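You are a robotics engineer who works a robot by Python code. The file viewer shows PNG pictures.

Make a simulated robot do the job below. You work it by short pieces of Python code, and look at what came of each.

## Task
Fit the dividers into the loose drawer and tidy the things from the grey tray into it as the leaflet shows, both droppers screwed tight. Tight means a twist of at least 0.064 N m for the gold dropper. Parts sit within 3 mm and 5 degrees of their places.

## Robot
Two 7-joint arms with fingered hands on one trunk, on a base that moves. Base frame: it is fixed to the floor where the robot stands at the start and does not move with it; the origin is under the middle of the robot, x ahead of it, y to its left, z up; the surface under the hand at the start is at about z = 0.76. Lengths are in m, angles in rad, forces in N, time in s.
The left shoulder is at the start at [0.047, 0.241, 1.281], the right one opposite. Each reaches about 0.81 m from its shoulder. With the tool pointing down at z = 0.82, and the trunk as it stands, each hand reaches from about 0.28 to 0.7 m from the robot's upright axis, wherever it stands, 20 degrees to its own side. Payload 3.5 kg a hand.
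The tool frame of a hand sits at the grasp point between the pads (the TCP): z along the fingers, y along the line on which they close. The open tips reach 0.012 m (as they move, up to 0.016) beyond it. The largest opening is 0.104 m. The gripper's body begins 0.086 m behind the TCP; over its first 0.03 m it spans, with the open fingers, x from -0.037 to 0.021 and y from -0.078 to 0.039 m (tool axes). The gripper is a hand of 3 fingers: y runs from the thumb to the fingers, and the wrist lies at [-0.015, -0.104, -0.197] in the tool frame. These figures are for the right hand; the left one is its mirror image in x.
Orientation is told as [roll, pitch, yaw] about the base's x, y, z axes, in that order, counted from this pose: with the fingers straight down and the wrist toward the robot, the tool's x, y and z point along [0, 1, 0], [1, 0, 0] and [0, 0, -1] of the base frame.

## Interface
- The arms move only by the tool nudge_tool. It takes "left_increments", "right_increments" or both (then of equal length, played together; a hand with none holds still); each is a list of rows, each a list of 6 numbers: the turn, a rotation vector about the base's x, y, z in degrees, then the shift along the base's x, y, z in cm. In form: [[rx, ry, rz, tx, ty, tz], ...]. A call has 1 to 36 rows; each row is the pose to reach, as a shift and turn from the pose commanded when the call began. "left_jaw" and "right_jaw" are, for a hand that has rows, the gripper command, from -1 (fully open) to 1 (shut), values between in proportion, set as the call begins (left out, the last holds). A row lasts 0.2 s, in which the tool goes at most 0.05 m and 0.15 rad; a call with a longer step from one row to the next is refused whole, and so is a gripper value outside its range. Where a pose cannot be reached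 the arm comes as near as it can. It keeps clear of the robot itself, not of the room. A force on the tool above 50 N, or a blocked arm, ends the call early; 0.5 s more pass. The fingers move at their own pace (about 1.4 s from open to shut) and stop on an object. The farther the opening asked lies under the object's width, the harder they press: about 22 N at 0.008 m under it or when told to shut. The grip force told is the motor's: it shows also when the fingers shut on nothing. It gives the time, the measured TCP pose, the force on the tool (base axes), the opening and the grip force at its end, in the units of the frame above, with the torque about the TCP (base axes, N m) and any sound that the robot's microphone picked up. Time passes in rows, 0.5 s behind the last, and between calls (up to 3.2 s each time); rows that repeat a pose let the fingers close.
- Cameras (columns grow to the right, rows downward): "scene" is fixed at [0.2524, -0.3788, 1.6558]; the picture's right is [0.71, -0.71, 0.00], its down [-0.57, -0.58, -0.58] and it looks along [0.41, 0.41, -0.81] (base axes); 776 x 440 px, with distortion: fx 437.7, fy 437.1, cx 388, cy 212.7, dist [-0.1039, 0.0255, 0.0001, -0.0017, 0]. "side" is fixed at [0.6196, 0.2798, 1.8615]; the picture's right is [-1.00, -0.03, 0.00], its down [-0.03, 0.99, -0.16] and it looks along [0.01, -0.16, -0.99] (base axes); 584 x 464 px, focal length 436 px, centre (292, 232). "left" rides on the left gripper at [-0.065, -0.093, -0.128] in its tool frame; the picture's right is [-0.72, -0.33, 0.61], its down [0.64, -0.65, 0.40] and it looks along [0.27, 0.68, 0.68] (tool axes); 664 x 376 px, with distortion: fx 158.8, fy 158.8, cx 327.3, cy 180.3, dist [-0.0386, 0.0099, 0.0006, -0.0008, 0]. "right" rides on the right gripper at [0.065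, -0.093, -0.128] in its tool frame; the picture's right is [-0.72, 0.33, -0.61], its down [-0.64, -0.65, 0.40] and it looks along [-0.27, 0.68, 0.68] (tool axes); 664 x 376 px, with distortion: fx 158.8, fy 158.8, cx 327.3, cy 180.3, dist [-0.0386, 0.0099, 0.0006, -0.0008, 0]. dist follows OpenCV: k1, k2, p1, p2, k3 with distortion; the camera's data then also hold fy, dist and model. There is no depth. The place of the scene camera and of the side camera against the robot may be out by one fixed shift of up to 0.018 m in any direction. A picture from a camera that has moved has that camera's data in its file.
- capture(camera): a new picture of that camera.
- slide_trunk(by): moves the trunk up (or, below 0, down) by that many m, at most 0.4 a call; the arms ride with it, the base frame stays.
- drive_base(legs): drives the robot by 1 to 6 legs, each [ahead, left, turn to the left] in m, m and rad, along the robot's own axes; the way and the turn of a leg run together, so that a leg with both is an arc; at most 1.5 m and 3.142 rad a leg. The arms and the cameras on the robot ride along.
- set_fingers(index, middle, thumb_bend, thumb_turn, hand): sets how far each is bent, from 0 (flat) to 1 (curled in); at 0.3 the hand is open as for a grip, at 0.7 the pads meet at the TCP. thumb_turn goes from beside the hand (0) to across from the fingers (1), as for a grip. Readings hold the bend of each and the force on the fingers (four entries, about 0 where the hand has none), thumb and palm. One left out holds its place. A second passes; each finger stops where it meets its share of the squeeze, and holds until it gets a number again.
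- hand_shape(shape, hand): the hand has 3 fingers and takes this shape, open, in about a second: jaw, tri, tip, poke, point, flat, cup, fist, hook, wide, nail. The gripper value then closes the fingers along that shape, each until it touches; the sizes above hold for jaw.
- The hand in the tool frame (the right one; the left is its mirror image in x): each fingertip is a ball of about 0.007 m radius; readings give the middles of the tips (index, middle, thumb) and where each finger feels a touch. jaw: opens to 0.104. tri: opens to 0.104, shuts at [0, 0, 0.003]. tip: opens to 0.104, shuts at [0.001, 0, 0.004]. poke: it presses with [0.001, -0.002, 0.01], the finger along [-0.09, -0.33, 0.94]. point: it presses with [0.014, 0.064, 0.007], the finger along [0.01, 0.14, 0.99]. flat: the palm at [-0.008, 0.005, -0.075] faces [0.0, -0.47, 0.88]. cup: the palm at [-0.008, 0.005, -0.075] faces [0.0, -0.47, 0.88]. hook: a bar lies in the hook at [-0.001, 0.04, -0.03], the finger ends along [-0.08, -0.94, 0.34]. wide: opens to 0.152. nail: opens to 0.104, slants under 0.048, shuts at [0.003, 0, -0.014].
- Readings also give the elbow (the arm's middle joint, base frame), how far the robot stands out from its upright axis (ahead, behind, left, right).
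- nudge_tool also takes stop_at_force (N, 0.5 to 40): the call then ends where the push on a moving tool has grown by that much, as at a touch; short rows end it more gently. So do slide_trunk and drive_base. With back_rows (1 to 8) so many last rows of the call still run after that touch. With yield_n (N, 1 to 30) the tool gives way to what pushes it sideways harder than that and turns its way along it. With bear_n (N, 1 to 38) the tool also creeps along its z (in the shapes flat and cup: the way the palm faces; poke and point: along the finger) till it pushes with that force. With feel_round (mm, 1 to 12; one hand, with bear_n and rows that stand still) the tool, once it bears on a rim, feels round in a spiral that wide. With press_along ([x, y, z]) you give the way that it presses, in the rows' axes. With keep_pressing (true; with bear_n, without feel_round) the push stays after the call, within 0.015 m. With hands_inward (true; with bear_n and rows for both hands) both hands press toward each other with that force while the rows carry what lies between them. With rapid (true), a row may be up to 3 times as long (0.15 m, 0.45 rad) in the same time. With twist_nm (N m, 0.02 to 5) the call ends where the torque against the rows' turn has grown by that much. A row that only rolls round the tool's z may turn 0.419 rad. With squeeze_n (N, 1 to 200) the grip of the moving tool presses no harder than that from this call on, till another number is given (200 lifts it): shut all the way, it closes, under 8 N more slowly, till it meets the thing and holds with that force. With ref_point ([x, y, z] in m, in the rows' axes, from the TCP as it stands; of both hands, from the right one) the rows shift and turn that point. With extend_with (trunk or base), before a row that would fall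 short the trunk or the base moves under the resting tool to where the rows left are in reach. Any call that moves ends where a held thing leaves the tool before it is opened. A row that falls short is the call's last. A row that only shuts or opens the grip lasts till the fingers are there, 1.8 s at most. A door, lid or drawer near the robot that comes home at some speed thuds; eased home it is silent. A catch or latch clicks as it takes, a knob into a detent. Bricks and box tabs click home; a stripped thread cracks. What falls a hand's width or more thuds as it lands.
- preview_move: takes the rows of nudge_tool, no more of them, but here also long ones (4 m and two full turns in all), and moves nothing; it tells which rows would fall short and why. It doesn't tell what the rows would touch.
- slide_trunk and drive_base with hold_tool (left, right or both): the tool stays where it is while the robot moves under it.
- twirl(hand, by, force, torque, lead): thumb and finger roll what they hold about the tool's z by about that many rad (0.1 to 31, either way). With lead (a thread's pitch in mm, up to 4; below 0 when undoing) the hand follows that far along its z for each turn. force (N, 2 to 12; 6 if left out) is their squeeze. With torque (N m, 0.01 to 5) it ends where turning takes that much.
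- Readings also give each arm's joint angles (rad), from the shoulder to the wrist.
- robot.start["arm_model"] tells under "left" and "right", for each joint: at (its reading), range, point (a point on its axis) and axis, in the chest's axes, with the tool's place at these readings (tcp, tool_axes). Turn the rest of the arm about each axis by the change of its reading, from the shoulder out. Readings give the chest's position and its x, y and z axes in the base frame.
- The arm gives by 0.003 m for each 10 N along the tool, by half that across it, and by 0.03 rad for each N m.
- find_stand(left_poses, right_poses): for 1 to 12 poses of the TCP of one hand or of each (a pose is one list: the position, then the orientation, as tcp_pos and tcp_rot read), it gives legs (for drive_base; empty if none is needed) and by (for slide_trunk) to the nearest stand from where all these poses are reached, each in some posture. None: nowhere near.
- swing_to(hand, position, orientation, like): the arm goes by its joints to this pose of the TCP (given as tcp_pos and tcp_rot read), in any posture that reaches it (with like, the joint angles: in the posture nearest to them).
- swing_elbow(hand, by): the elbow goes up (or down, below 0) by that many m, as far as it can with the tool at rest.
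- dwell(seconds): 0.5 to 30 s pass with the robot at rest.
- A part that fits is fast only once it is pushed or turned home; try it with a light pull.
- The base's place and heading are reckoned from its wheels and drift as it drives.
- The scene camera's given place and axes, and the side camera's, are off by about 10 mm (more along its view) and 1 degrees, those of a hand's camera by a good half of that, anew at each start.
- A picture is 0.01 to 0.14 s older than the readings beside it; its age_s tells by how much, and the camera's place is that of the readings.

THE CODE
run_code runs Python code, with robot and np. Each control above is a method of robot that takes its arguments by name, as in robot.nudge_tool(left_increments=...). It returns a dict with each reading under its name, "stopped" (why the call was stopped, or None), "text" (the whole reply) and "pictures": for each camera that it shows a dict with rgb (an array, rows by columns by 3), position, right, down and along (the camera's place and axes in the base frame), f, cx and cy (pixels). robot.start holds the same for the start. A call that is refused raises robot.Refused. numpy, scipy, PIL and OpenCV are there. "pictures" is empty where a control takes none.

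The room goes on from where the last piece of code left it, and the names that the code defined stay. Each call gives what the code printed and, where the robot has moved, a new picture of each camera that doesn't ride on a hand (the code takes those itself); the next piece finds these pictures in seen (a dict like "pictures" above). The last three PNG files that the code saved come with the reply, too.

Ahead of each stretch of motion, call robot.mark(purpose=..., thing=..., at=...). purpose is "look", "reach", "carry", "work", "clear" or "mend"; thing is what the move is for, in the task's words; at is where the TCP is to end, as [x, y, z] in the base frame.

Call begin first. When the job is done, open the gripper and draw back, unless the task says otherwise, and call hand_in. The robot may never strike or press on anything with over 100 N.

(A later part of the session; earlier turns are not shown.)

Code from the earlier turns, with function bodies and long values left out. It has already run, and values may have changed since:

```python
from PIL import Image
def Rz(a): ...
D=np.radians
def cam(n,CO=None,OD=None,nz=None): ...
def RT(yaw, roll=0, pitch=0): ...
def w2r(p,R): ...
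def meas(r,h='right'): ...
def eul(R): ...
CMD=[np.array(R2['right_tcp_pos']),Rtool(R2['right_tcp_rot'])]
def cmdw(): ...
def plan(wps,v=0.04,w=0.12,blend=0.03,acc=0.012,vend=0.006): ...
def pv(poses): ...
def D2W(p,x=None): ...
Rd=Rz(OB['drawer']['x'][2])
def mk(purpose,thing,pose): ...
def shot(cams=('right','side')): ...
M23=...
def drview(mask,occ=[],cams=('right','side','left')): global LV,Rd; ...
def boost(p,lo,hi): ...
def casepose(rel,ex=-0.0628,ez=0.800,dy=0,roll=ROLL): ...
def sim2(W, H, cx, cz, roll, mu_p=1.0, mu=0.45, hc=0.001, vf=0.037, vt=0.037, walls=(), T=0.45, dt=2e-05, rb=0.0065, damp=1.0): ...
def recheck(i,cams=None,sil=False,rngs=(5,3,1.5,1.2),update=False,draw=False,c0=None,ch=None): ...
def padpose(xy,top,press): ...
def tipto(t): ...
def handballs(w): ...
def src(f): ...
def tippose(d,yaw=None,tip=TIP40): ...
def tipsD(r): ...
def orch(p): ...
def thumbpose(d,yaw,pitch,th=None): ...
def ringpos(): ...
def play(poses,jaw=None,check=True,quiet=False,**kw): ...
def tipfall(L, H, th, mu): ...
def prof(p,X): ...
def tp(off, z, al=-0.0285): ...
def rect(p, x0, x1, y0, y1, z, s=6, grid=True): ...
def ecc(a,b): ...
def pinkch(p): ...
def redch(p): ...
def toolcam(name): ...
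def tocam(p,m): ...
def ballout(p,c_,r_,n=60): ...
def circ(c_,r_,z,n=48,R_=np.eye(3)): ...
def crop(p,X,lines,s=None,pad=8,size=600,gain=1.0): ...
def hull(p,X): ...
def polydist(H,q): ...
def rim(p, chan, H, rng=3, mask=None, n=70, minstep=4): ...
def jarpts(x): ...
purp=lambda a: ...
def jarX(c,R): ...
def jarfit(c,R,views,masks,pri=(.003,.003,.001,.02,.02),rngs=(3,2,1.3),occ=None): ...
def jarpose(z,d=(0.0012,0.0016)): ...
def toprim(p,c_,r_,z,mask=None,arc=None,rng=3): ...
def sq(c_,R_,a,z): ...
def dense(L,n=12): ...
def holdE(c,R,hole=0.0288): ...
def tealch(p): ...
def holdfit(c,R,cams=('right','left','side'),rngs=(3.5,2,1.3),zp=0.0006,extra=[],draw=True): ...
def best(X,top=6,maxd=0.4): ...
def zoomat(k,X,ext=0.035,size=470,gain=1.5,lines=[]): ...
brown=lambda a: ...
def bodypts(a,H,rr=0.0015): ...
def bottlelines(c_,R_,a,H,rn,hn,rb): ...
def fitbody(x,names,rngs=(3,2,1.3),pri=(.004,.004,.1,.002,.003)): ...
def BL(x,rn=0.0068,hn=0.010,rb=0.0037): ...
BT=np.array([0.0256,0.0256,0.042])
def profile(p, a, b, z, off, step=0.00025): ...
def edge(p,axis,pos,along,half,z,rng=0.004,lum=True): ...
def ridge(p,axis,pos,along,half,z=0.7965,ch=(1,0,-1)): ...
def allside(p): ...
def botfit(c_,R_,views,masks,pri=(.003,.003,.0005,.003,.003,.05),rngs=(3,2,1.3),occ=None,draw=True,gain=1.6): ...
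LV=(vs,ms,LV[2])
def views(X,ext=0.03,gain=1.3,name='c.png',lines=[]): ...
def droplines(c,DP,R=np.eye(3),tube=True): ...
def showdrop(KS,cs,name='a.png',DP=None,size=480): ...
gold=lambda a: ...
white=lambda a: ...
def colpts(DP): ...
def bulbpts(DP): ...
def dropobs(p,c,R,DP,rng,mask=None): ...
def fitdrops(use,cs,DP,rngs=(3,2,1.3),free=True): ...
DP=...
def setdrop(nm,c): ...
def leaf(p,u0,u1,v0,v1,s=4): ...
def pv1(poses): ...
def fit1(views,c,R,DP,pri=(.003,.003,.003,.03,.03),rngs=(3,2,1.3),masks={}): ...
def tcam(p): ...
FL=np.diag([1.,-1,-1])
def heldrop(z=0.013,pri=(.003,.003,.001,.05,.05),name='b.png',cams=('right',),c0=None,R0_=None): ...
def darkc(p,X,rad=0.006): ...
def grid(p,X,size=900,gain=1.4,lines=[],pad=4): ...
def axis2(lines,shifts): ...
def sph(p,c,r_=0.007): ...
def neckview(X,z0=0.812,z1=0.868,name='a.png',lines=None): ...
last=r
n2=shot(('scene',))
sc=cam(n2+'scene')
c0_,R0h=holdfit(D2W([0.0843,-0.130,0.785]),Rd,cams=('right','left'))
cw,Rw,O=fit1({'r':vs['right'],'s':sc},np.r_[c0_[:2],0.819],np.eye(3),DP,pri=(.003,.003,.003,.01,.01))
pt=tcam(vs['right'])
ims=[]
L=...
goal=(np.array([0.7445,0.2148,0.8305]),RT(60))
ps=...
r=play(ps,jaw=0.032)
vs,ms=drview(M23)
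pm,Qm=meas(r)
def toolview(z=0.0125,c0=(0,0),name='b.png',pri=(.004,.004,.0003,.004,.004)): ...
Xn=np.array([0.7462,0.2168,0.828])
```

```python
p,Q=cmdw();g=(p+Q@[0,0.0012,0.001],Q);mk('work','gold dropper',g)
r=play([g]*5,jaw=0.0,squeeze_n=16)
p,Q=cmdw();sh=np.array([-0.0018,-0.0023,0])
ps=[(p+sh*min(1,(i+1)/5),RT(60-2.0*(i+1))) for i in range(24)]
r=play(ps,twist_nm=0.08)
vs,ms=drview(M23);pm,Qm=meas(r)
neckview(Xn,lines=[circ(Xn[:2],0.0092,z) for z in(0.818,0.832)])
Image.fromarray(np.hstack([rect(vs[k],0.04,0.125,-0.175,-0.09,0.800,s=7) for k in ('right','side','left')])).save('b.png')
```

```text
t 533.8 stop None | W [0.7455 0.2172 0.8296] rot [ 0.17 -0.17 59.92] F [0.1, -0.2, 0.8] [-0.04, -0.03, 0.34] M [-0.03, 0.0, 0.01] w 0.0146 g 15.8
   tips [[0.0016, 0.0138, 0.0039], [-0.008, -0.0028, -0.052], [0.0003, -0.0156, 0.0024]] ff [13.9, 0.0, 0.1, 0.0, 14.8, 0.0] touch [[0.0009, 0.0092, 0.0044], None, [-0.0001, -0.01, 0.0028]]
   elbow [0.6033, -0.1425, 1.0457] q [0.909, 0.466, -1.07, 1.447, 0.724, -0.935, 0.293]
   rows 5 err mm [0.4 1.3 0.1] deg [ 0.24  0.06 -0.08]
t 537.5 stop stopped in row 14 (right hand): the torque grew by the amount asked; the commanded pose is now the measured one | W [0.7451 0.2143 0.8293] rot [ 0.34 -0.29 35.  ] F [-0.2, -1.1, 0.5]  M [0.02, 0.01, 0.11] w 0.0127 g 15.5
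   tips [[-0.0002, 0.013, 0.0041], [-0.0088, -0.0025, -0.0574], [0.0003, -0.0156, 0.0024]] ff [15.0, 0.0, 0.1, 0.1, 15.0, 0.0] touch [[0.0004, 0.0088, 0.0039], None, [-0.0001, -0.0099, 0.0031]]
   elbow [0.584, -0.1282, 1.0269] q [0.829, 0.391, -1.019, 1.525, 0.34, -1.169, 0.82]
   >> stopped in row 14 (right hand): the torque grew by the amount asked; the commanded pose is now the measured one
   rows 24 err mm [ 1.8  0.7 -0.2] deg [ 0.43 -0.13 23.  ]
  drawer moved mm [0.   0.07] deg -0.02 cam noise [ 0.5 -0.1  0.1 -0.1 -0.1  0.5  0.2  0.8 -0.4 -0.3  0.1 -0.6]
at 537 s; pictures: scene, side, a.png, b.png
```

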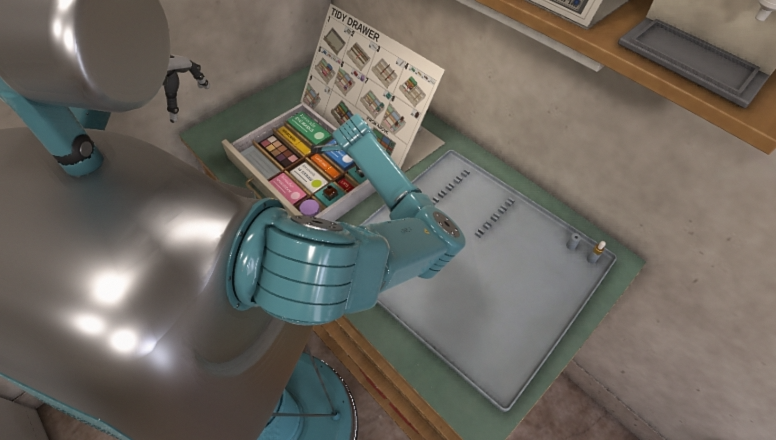

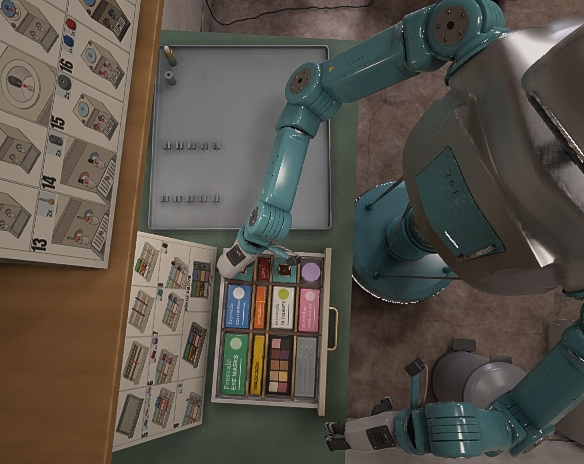

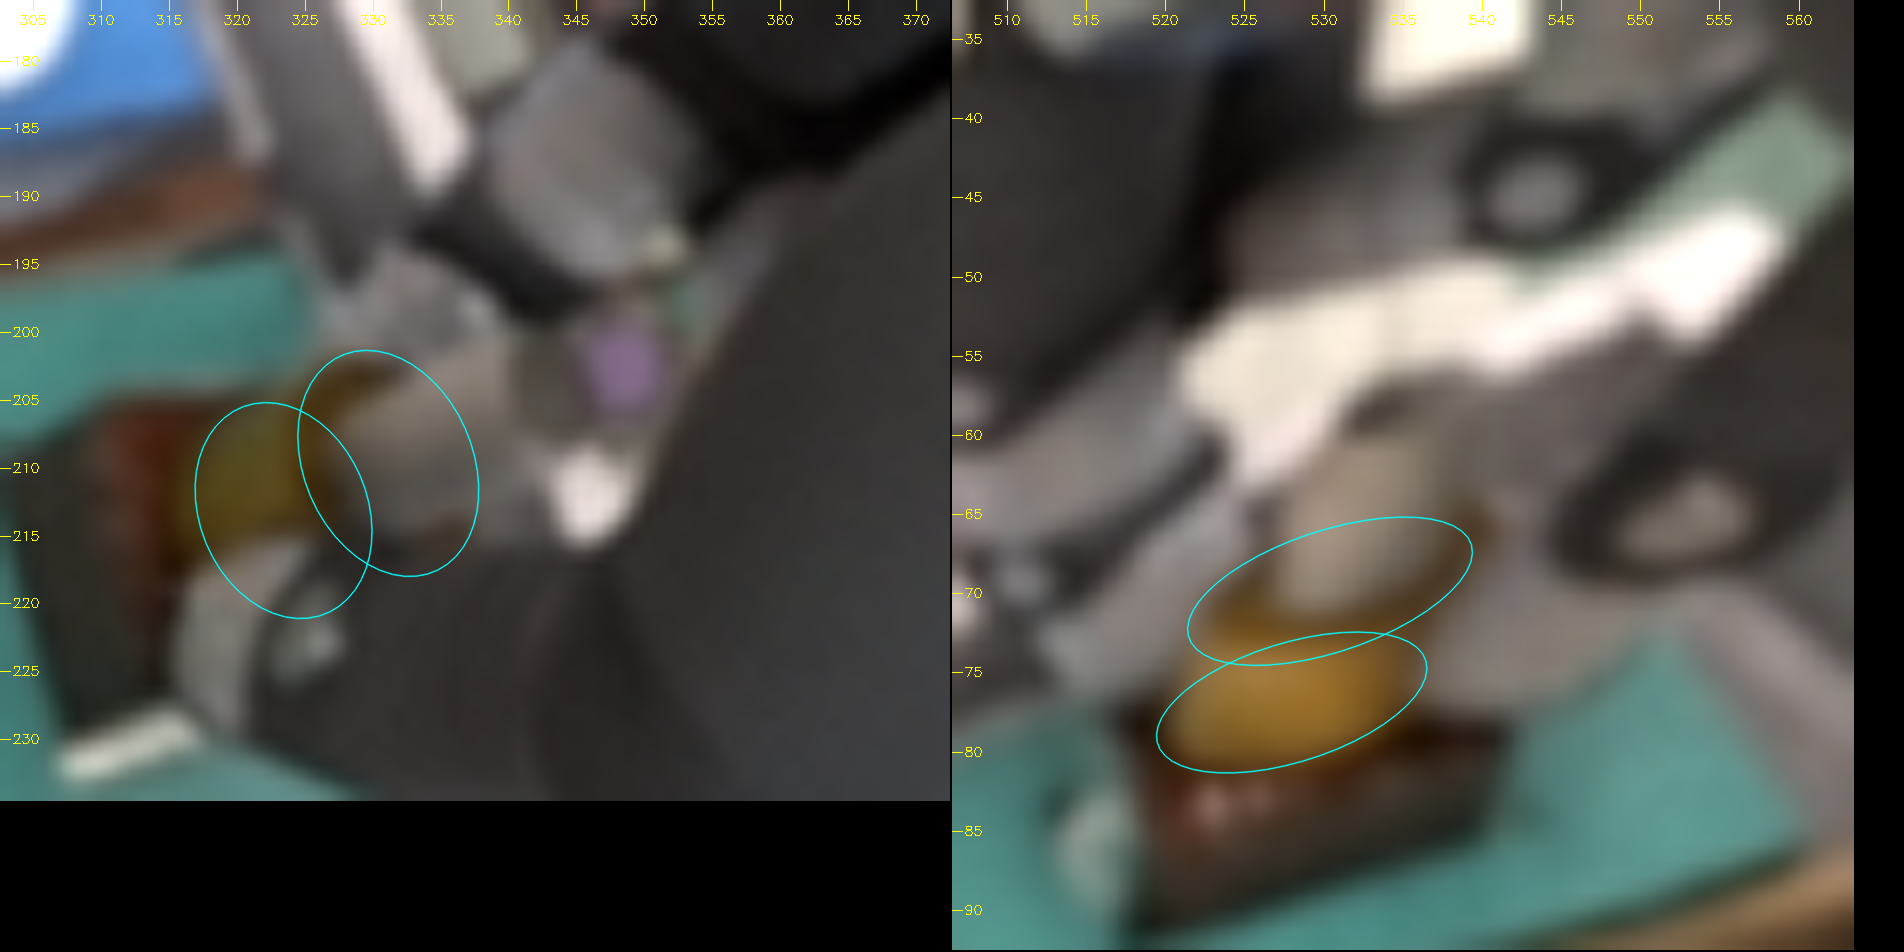

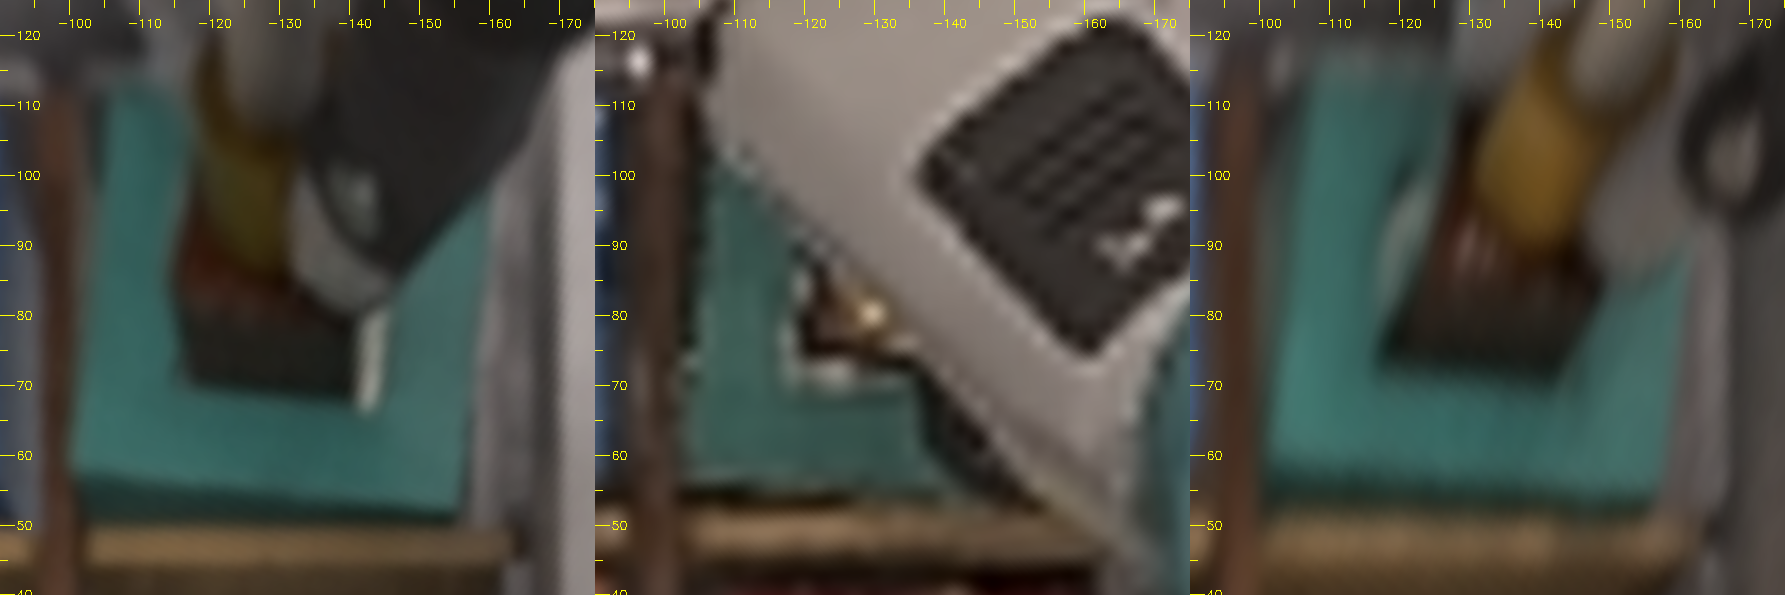

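```python
Ms=[r['right_moment'][2]]
for i in range(2):
    q=robot.dwell(seconds=0.5);Ms.append(q['right_moment'][2]);print(q['right_moment'],q['right_mean force'],q['right_fingertips'],q['stopped'])
print(Ms,np.mean(Ms));last=q
c0_,R0h=holdfit(D2W([0.0825,-0.1322,0.785]),Rz(D(-6))@Rd,cams=('right','left'))
```

```text
[0.06, 0.03, 0.12] [0.65, -0.33, 0.5] [[-0.0002, 0.013, 0.0041], [-0.0088, -0.0025, -0.0574], [0.0003, -0.0156, 0.0024]] None
[0.01, 0.01, 0.12] [-0.09, -0.59, 0.01] [[-0.0002, 0.013, 0.0041], [-0.0088, -0.0025, -0.0574], [0.0003, -0.0156, 0.0024]] None
[0.11, 0.12, 0.12] 0.11666666666666665
  holder {'right': (21, 0.34), 'left': (21, 0.46)}  in drawer: c mm [  82.5 -131.5  785.5] tilt x,y / yaw [ 0.    0.   -6.52]
at 539 s; pictures: scene, side, a.png
```

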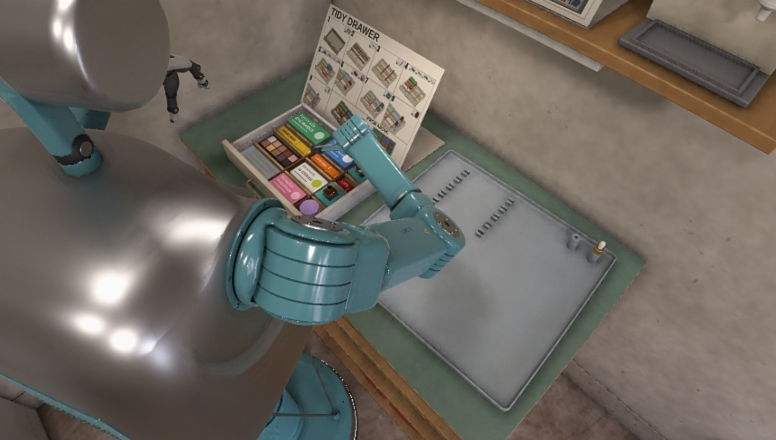

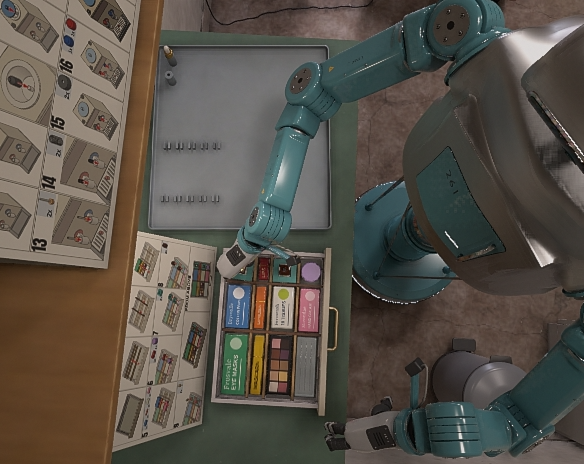

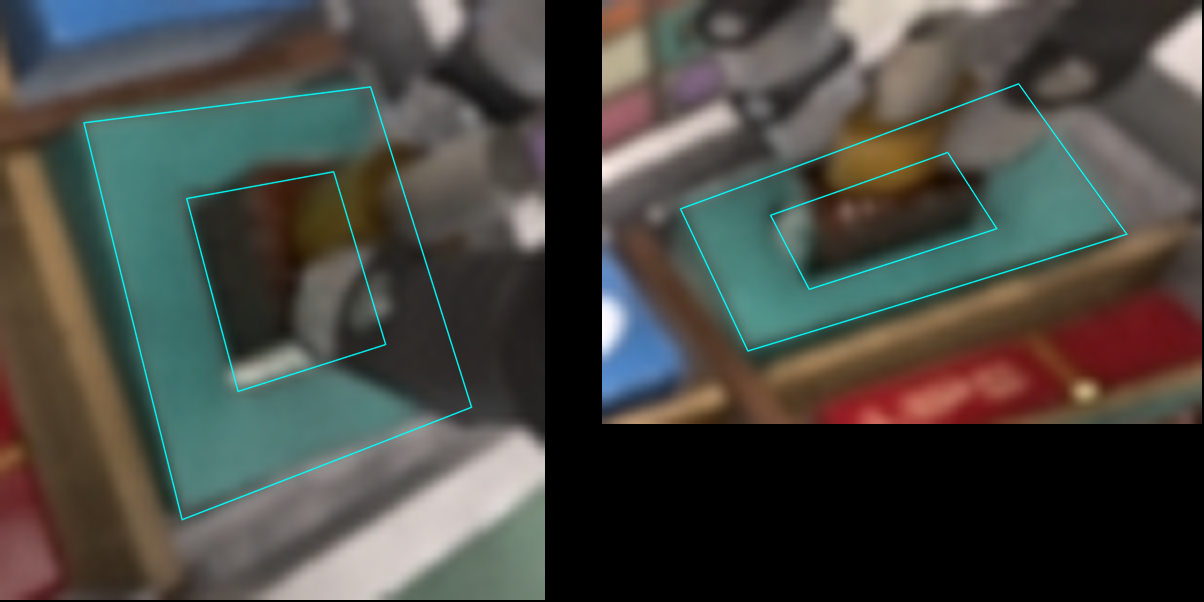

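```python
p,Q=cmdw();print(p,eul(Q))
y0=eul(Q)[2];sh=np.array([0,-0.0005,0])
ps=[(p+sh*min(1,(i+1)/4),Rz(D(a))@Q) for i,a in enumerate([2,5,9,13,16.5,19])]
r=play(ps)
vs,ms=drview(M23)
c0_,R0h=holdfit(c0_,Rz(D(3))@R0h,cams=('right','left'),rngs=(4,2.5,1.5))
Image.fromarray(np.vstack([np.hstack([rect(vs[k],0.04,0.125,-0.175,-0.09,z,s=7) for k in ('right','side','left')]) for z in(0.800,0.8155)])).save('b.png')
```

```text
[0.7451 0.2143 0.8293] [ 0.3438 -0.2865 34.9999]
t 540.2 stop None | W [0.7444 0.2133 0.8286] rot [ 0.17 -0.4  53.96] F [0.2, -1.6, 0.2]  M [0.02, -0.02, 0.03] w 0.0133 g 15.5
   tips [[-0.0002, 0.013, 0.0041], [-0.0088, -0.0025, -0.0574], [0.0051, -0.0139, 0.0033]] ff [14.9, 0.0, 0.0, 0.0, 15.0, 0.0] touch [[0.0012, 0.0098, 0.0043], None, [0.0036, -0.0094, 0.0017]]
   elbow [0.6017, -0.1466, 1.0396] q [0.881, 0.468, -1.058, 1.489, 0.614, -0.974, 0.44]
   rows 6 err mm [-0.7 -0.5 -0.7] deg [-0.01 -0.21 -0.04]
  drawer moved mm [-0.   -0.01] deg -0.05 cam noise [-0.7  0.2  1.7 -0.2 -0.3  0.1  0.5  0.8 -0.7 -0.3  0.2 -0.6]
  holder {'right': (21, 0.39), 'left': (20, 0.48)}  in drawer: c mm [  82.  -131.6  785.4] tilt x,y / yaw [ 0.    0.   -5.92]
at 540 s; pictures: scene, side, a.png, b.png
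```

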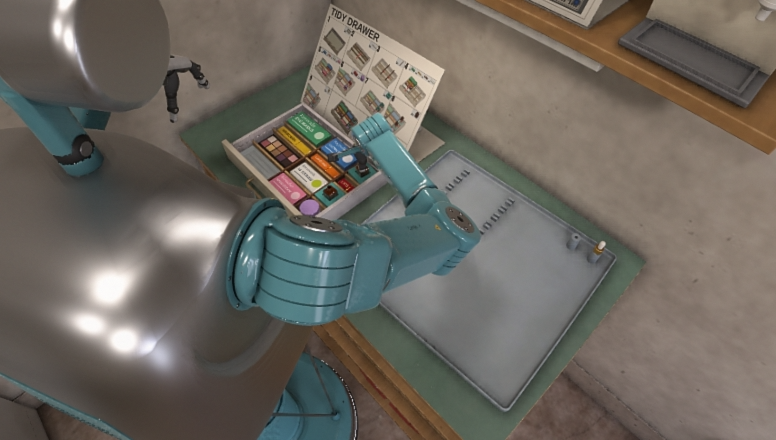

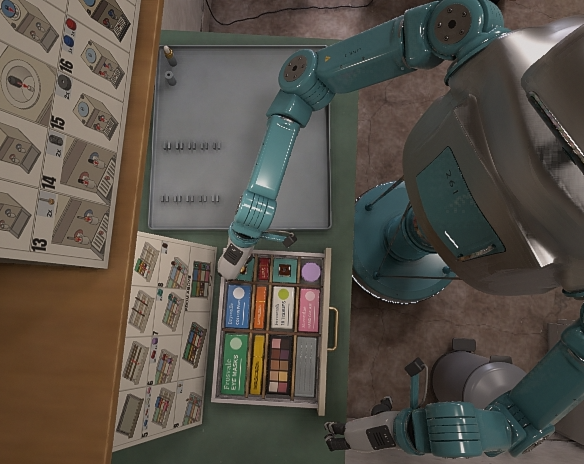

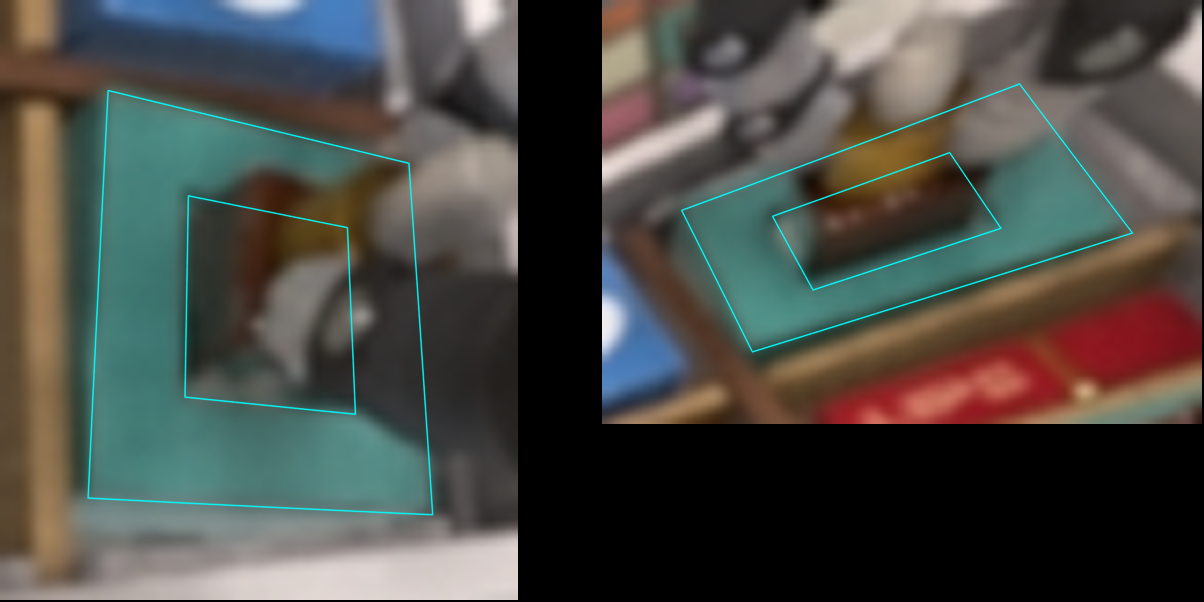

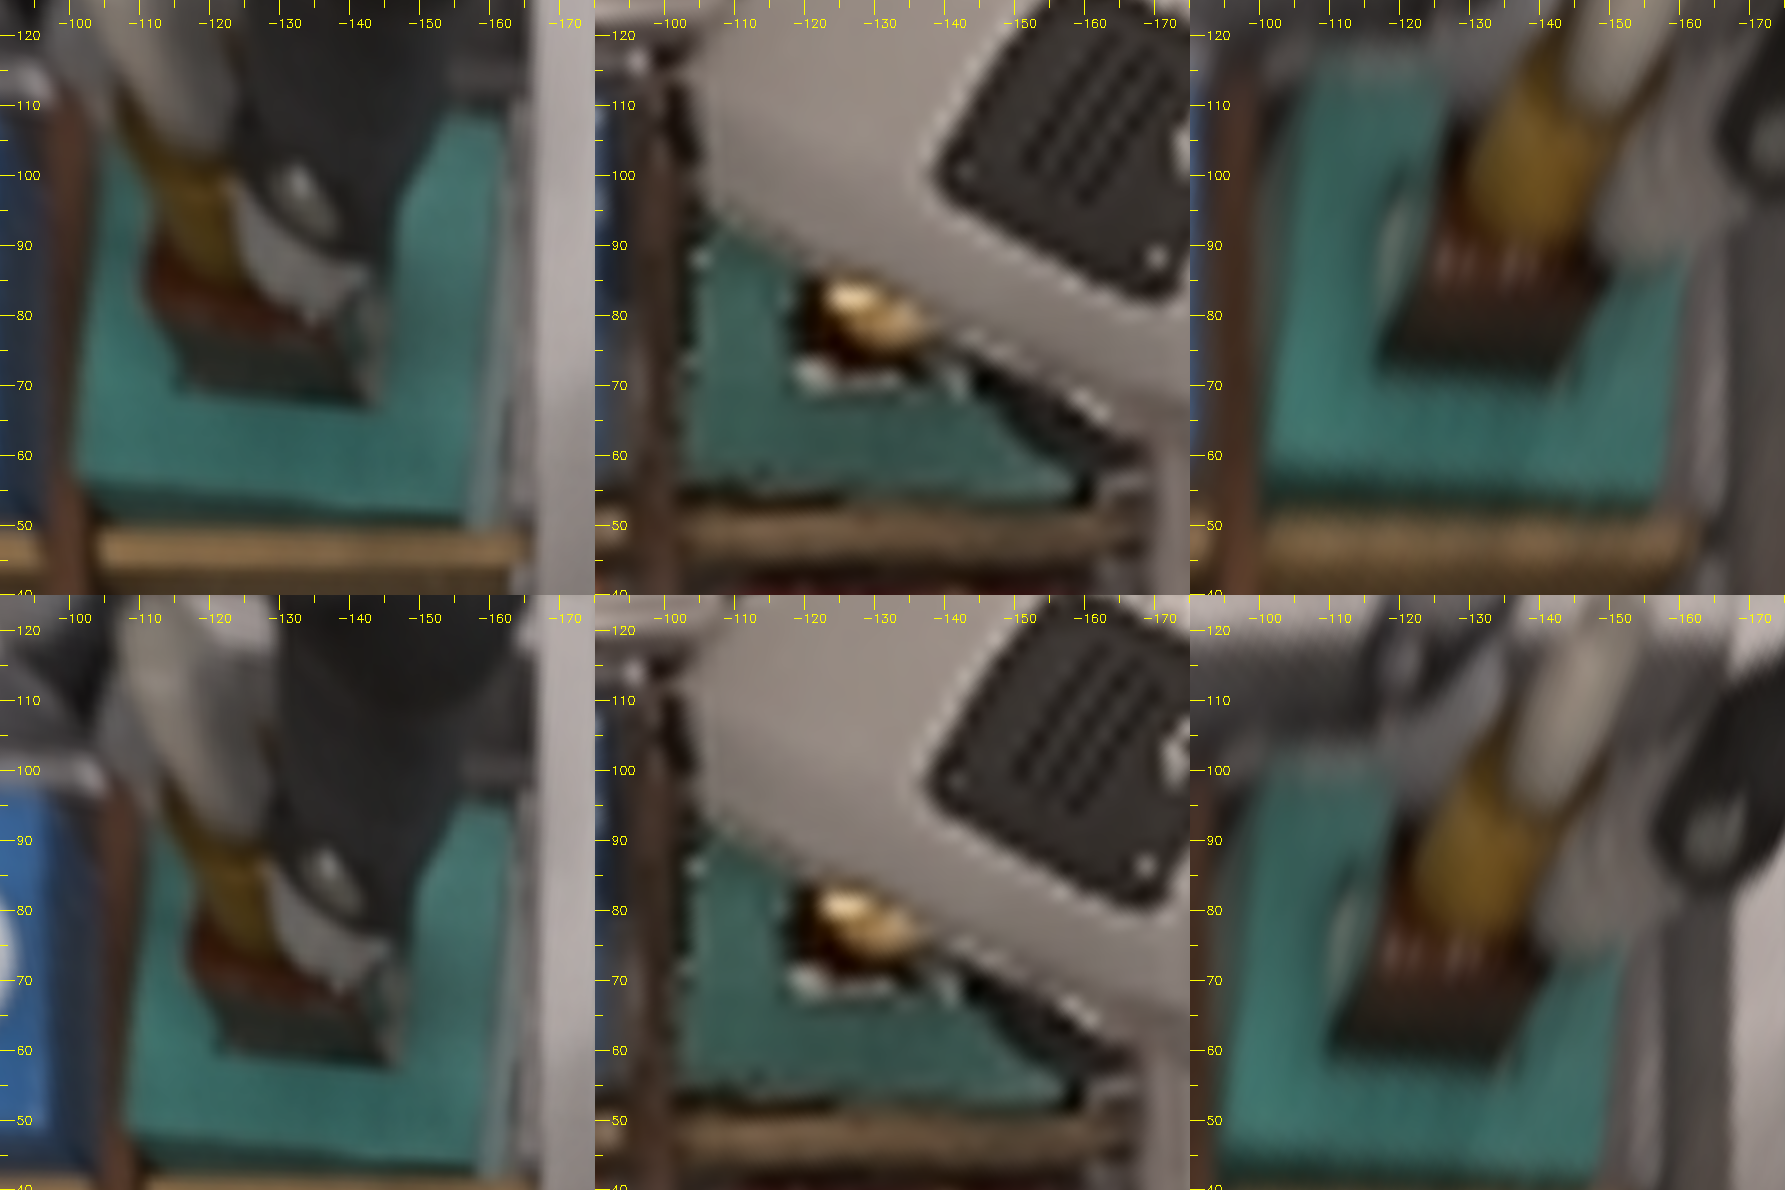

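```python
p,Q=cmdw()
ps=[(p,Rz(D(a))@Q) for a in[0,1,2.5,4]]
r=play(ps,jaw=0.0,squeeze_n=6)
vs,ms=drview(M23)
def hview(x=0.0825,zs=(0.800,0.8155),g=1.5):
    vs=LV[0];im=np.vstack([np.hstack([rect(vs[k],x-0.0425,x+0.0425,-0.175,-0.09,z,s=7) for k in ('right','side','left')]) for z in zs])
    Image.fromarray(np.clip(im*g,0,255).astype(np.uint8)).save('b.png')
c0_,R0h=holdfit(c0_,Rz(D(2))@R0h,cams=('right','left'),rngs=(4,2.5,1.5));hview()
```

```text
t 541.5 stop None | W [0.7441 0.2134 0.8282] rot [ 0.17 -0.11 57.8 ] F [0.1, -0.6, -0.2]  M [0.06, 0.02, 0.01] w 0.014 g 5.5
   tips [[0.0005, 0.014, 0.0042], [-0.0088, -0.0025, -0.0574], [0.0016, -0.0148, 0.0031]] ff [5.6, 0.1, 0.0, 0.0, 5.7, 0.0] touch [[0.001, 0.0095, 0.004], None, [0.0011, -0.01, 0.0032]]
   elbow [0.6021, -0.1449, 1.0452] q [0.897, 0.473, -1.07, 1.468, 0.688, -0.948, 0.346]
   rows 4 err mm [-1.  -0.4 -1.1] deg [-0.24 -0.05 -0.2 ]
  drawer moved mm [ 0.   -0.05] deg 0.04 cam noise [-0.4  0.4  0.5 -0.4  0.6  0.2  0.1  0.8 -0.4 -0.3  0.1 -0.5]
  holder {'right': (19, 0.52), 'left': (20, 0.29)}  in drawer: c mm [  81.1 -131.3  785.6] tilt x,y / yaw [ 0.    0.   -5.68]
at 542 s; pictures: scene, side, a.png, b.png
```

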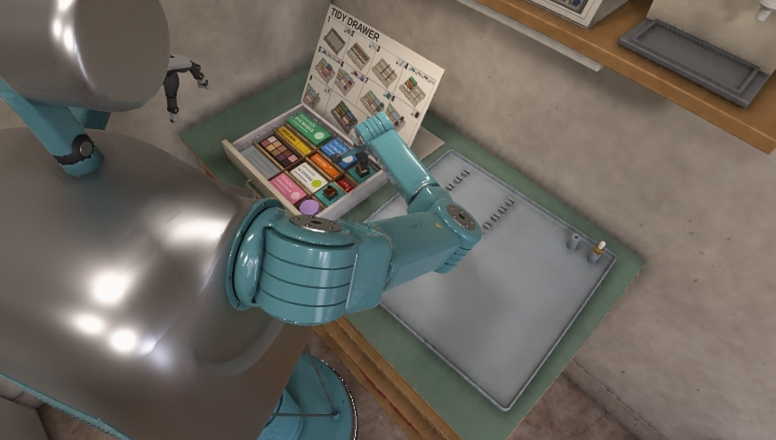

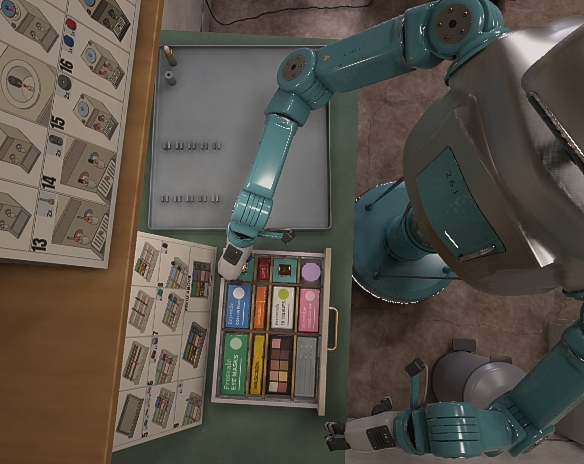

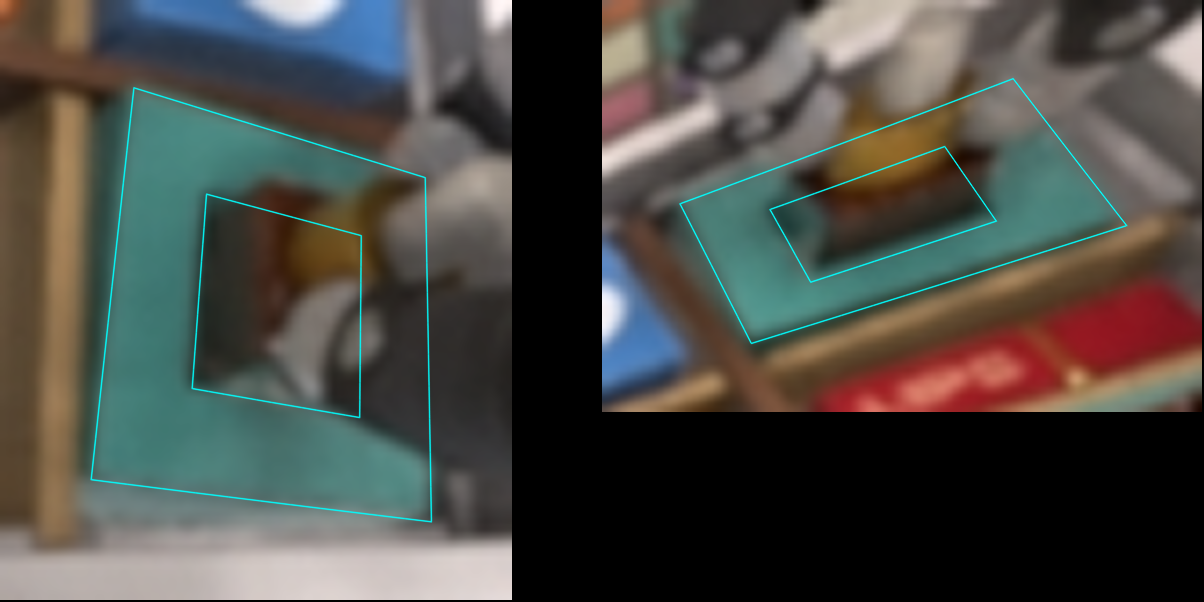

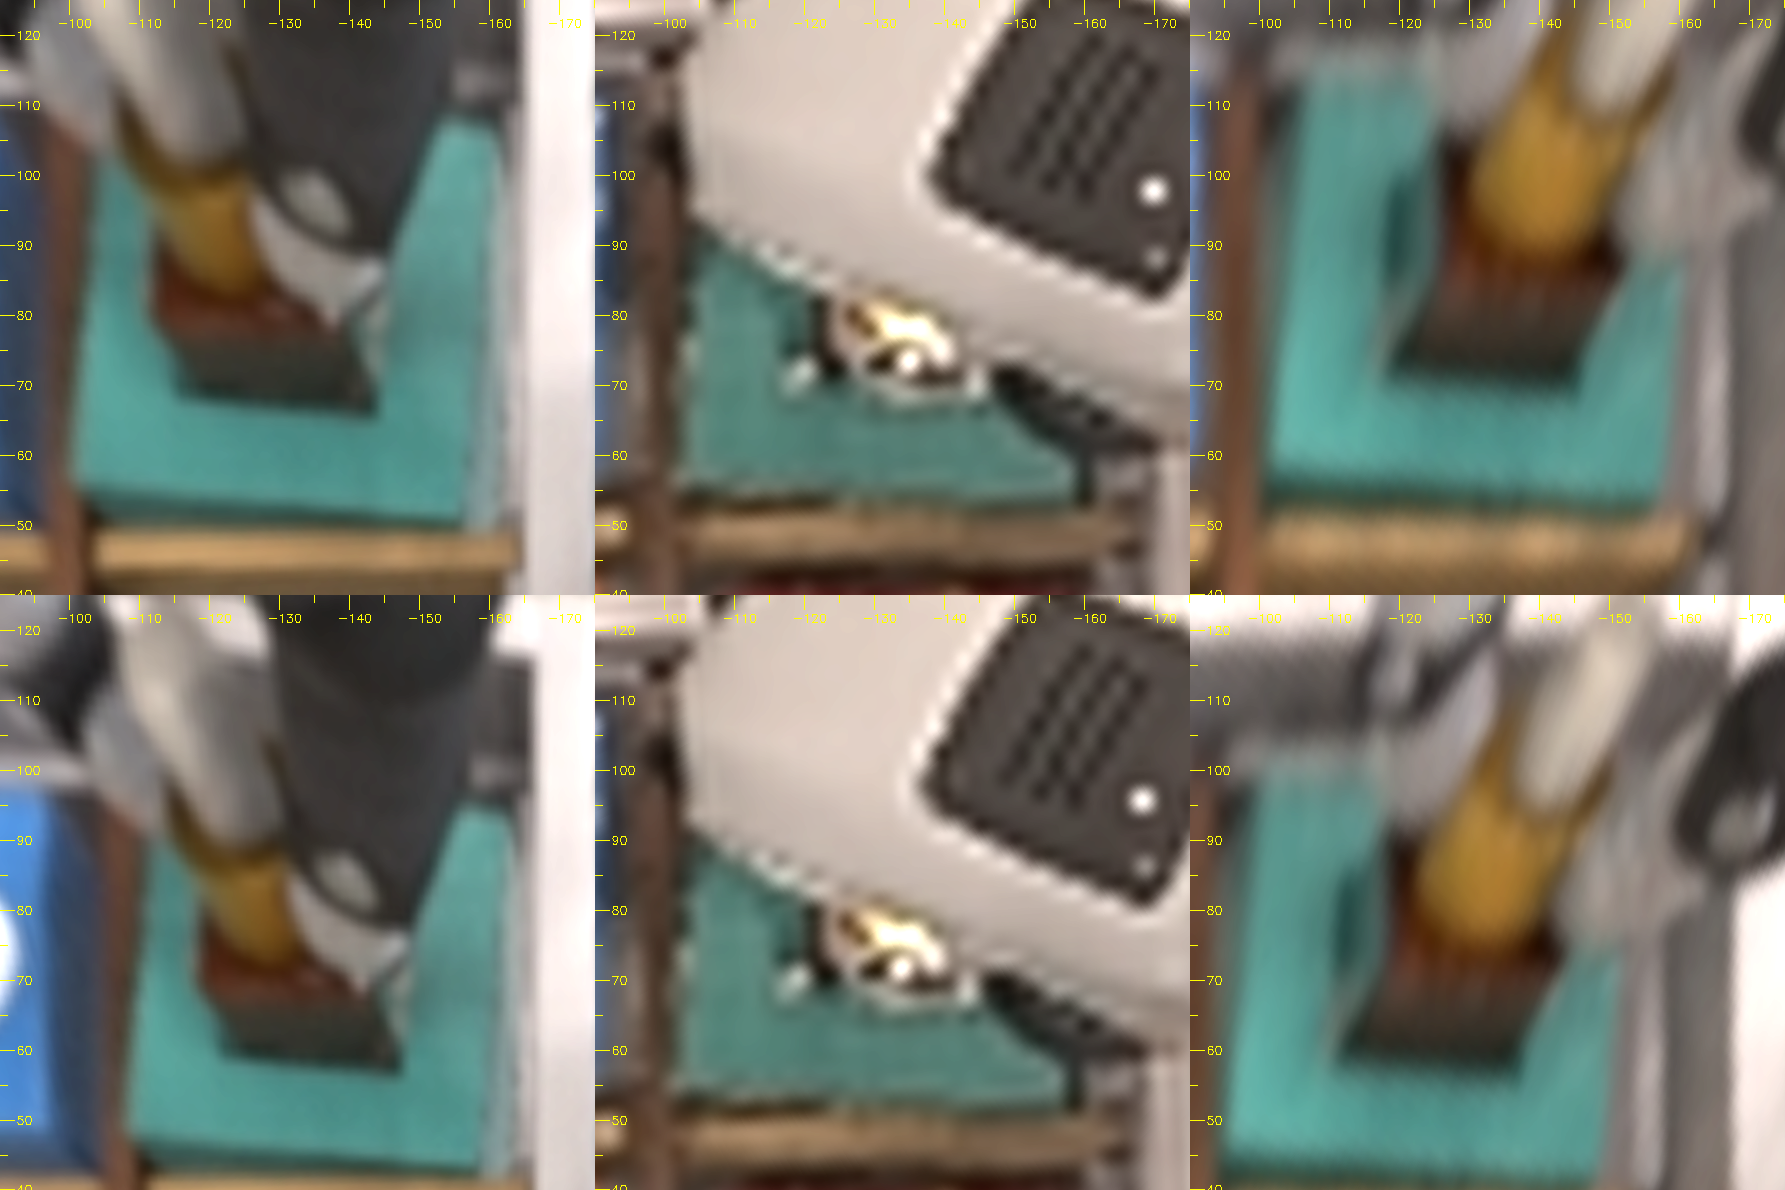

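```python
p,Q=cmdw();sh=np.array([0.0007,0,0])
ps=[(p+sh*min(1,(i+1)/2),Rz(D(a))@Q) for i,a in enumerate([2,5,8,10])]
r=play(ps)
vs,ms=drview(M23)
c0_,R0h=holdfit(c0_,Rz(D(3))@R0h,cams=('right','left'),rngs=(4,2.5,1.5));hview()
```

```text
t 542.8 stop None | W [0.7438 0.2128 0.8275] rot [-0.06 -0.17 68.  ] F [0.8, -0.9, -0.1]  M [-0.01, 0.01, -0.02] w 0.014 g 6.2
   tips [[0.0005, 0.014, 0.0042], [-0.0088, -0.0025, -0.0574], [0.0016, -0.0148, 0.0031]] ff [5.6, 0.1, 0.0, 0.0, 5.8, 0.0] touch [[0.0015, 0.0088, 0.0037], None, [0.0007, -0.0096, 0.0028]]
   elbow [0.6099, -0.1443, 1.0538] q [0.935, 0.487, -1.096, 1.412, 0.881, -0.883, 0.082]
   rows 4 err mm [-2.  -1.  -1.8] deg [-0.26 -0.33  0.  ]
  drawer moved mm [-0.07  0.1 ] deg -0.02 cam noise [-0.1  0.9  0.5  0.9 -1.  -1.2  0.2  0.8 -0.7 -0.4  0.2 -0.6]
  holder {'right': (19, 0.81), 'left': (18, 0.62)}  in drawer: c mm [  81.9 -131.6  785.2] tilt x,y / yaw [0.   0.   3.86]
at 543 s; pictures: scene, side, a.png, b.png
```

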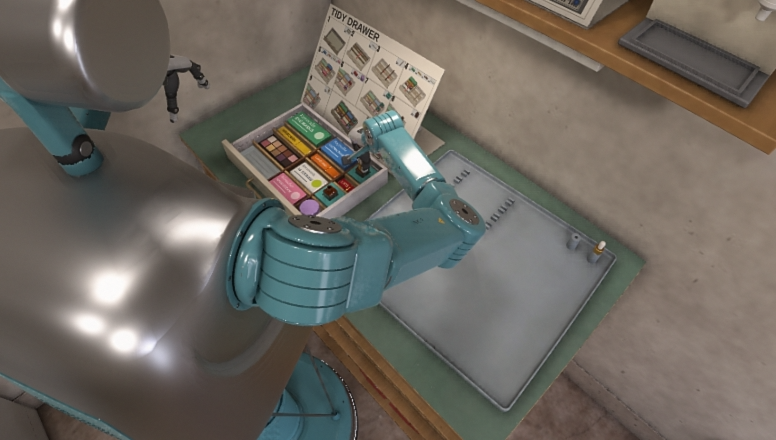

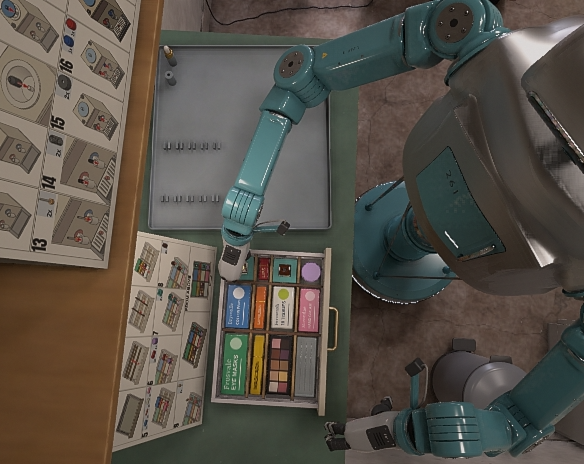

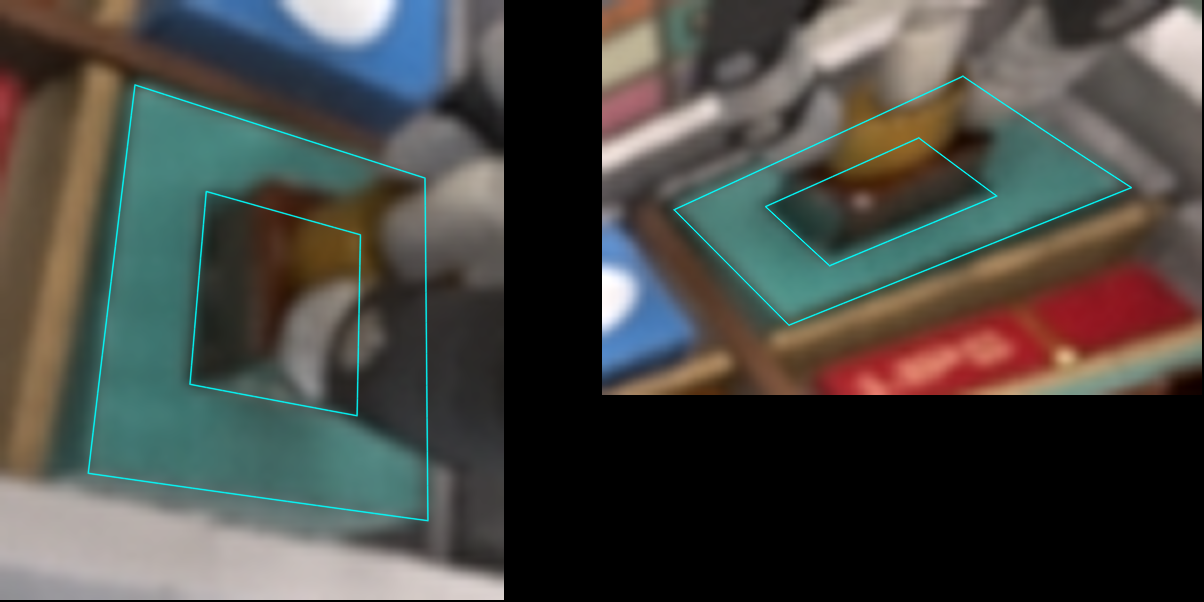

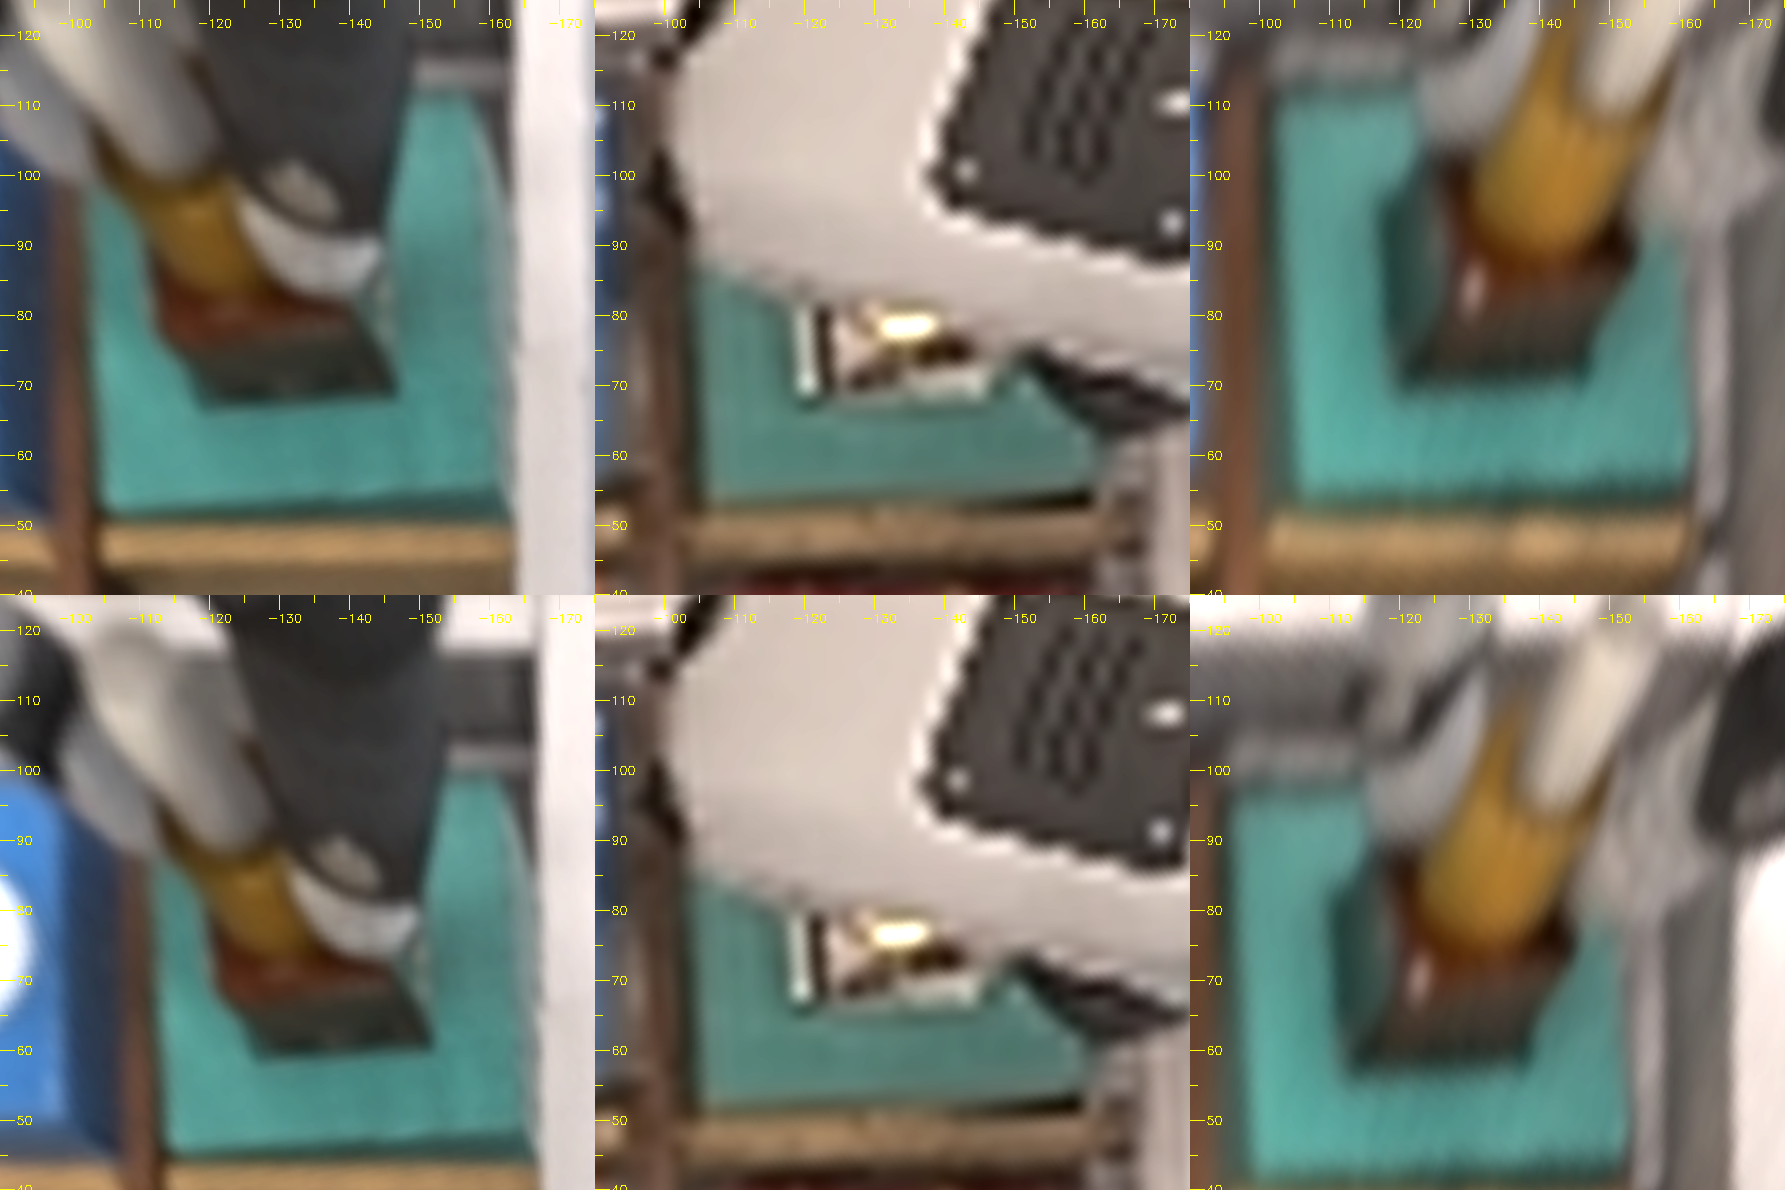

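```python
p,Q=cmdw();sh=np.array([0.0003,0.0002,0])
ps=[(p+sh*min(1,(i+1)/2),Rz(D(a))@Q) for i,a in enumerate([-2.5,-6.5,-10,-12.5])]
r=play(ps)
vs,ms=drview(M23)
c0_,R0h=holdfit(c0_,Rz(D(-1.5))@R0h,cams=('right','left'),rngs=(4,2.5,1.5));hview()
```

```text
t 543.9 stop None | W [0.7455 0.2142 0.8285] rot [ 0.29 -0.23 55.63] F [-0.6, 1.2, -0.4]  M [0.05, 0.0, -0.02] w 0.0136 g 6.0
   tips [[0.0005, 0.014, 0.0042], [-0.0088, -0.0025, -0.0574], [-0.0004, -0.0154, 0.0026]] ff [5.5, 0.0, 0.0, 0.0, 5.7, 0.0] touch [[0.0009, 0.0091, 0.004], None, [-0.0003, -0.0097, 0.0028]]
   elbow [0.6002, -0.1433, 1.0423] q [0.885, 0.468, -1.056, 1.475, 0.648, -0.963, 0.396]
   rows 4 err mm [-0.6  0.2 -0.8] deg [-0.08 -0.01  0.13]
  drawer moved mm [ 0.06 -0.07] deg 0.01 cam noise [-0.4  0.1  1.  -0.2  0.2 -0.1  0.3  0.7 -0.6 -0.3  0.1 -0.7]
  holder {'right': (20, 0.73), 'left': (19, 0.42)}  in drawer: c mm [  82.9 -132.   785.1] tilt x,y / yaw [0.   0.   4.75]
at 544 s; pictures: scene, side, a.png, b.png
```

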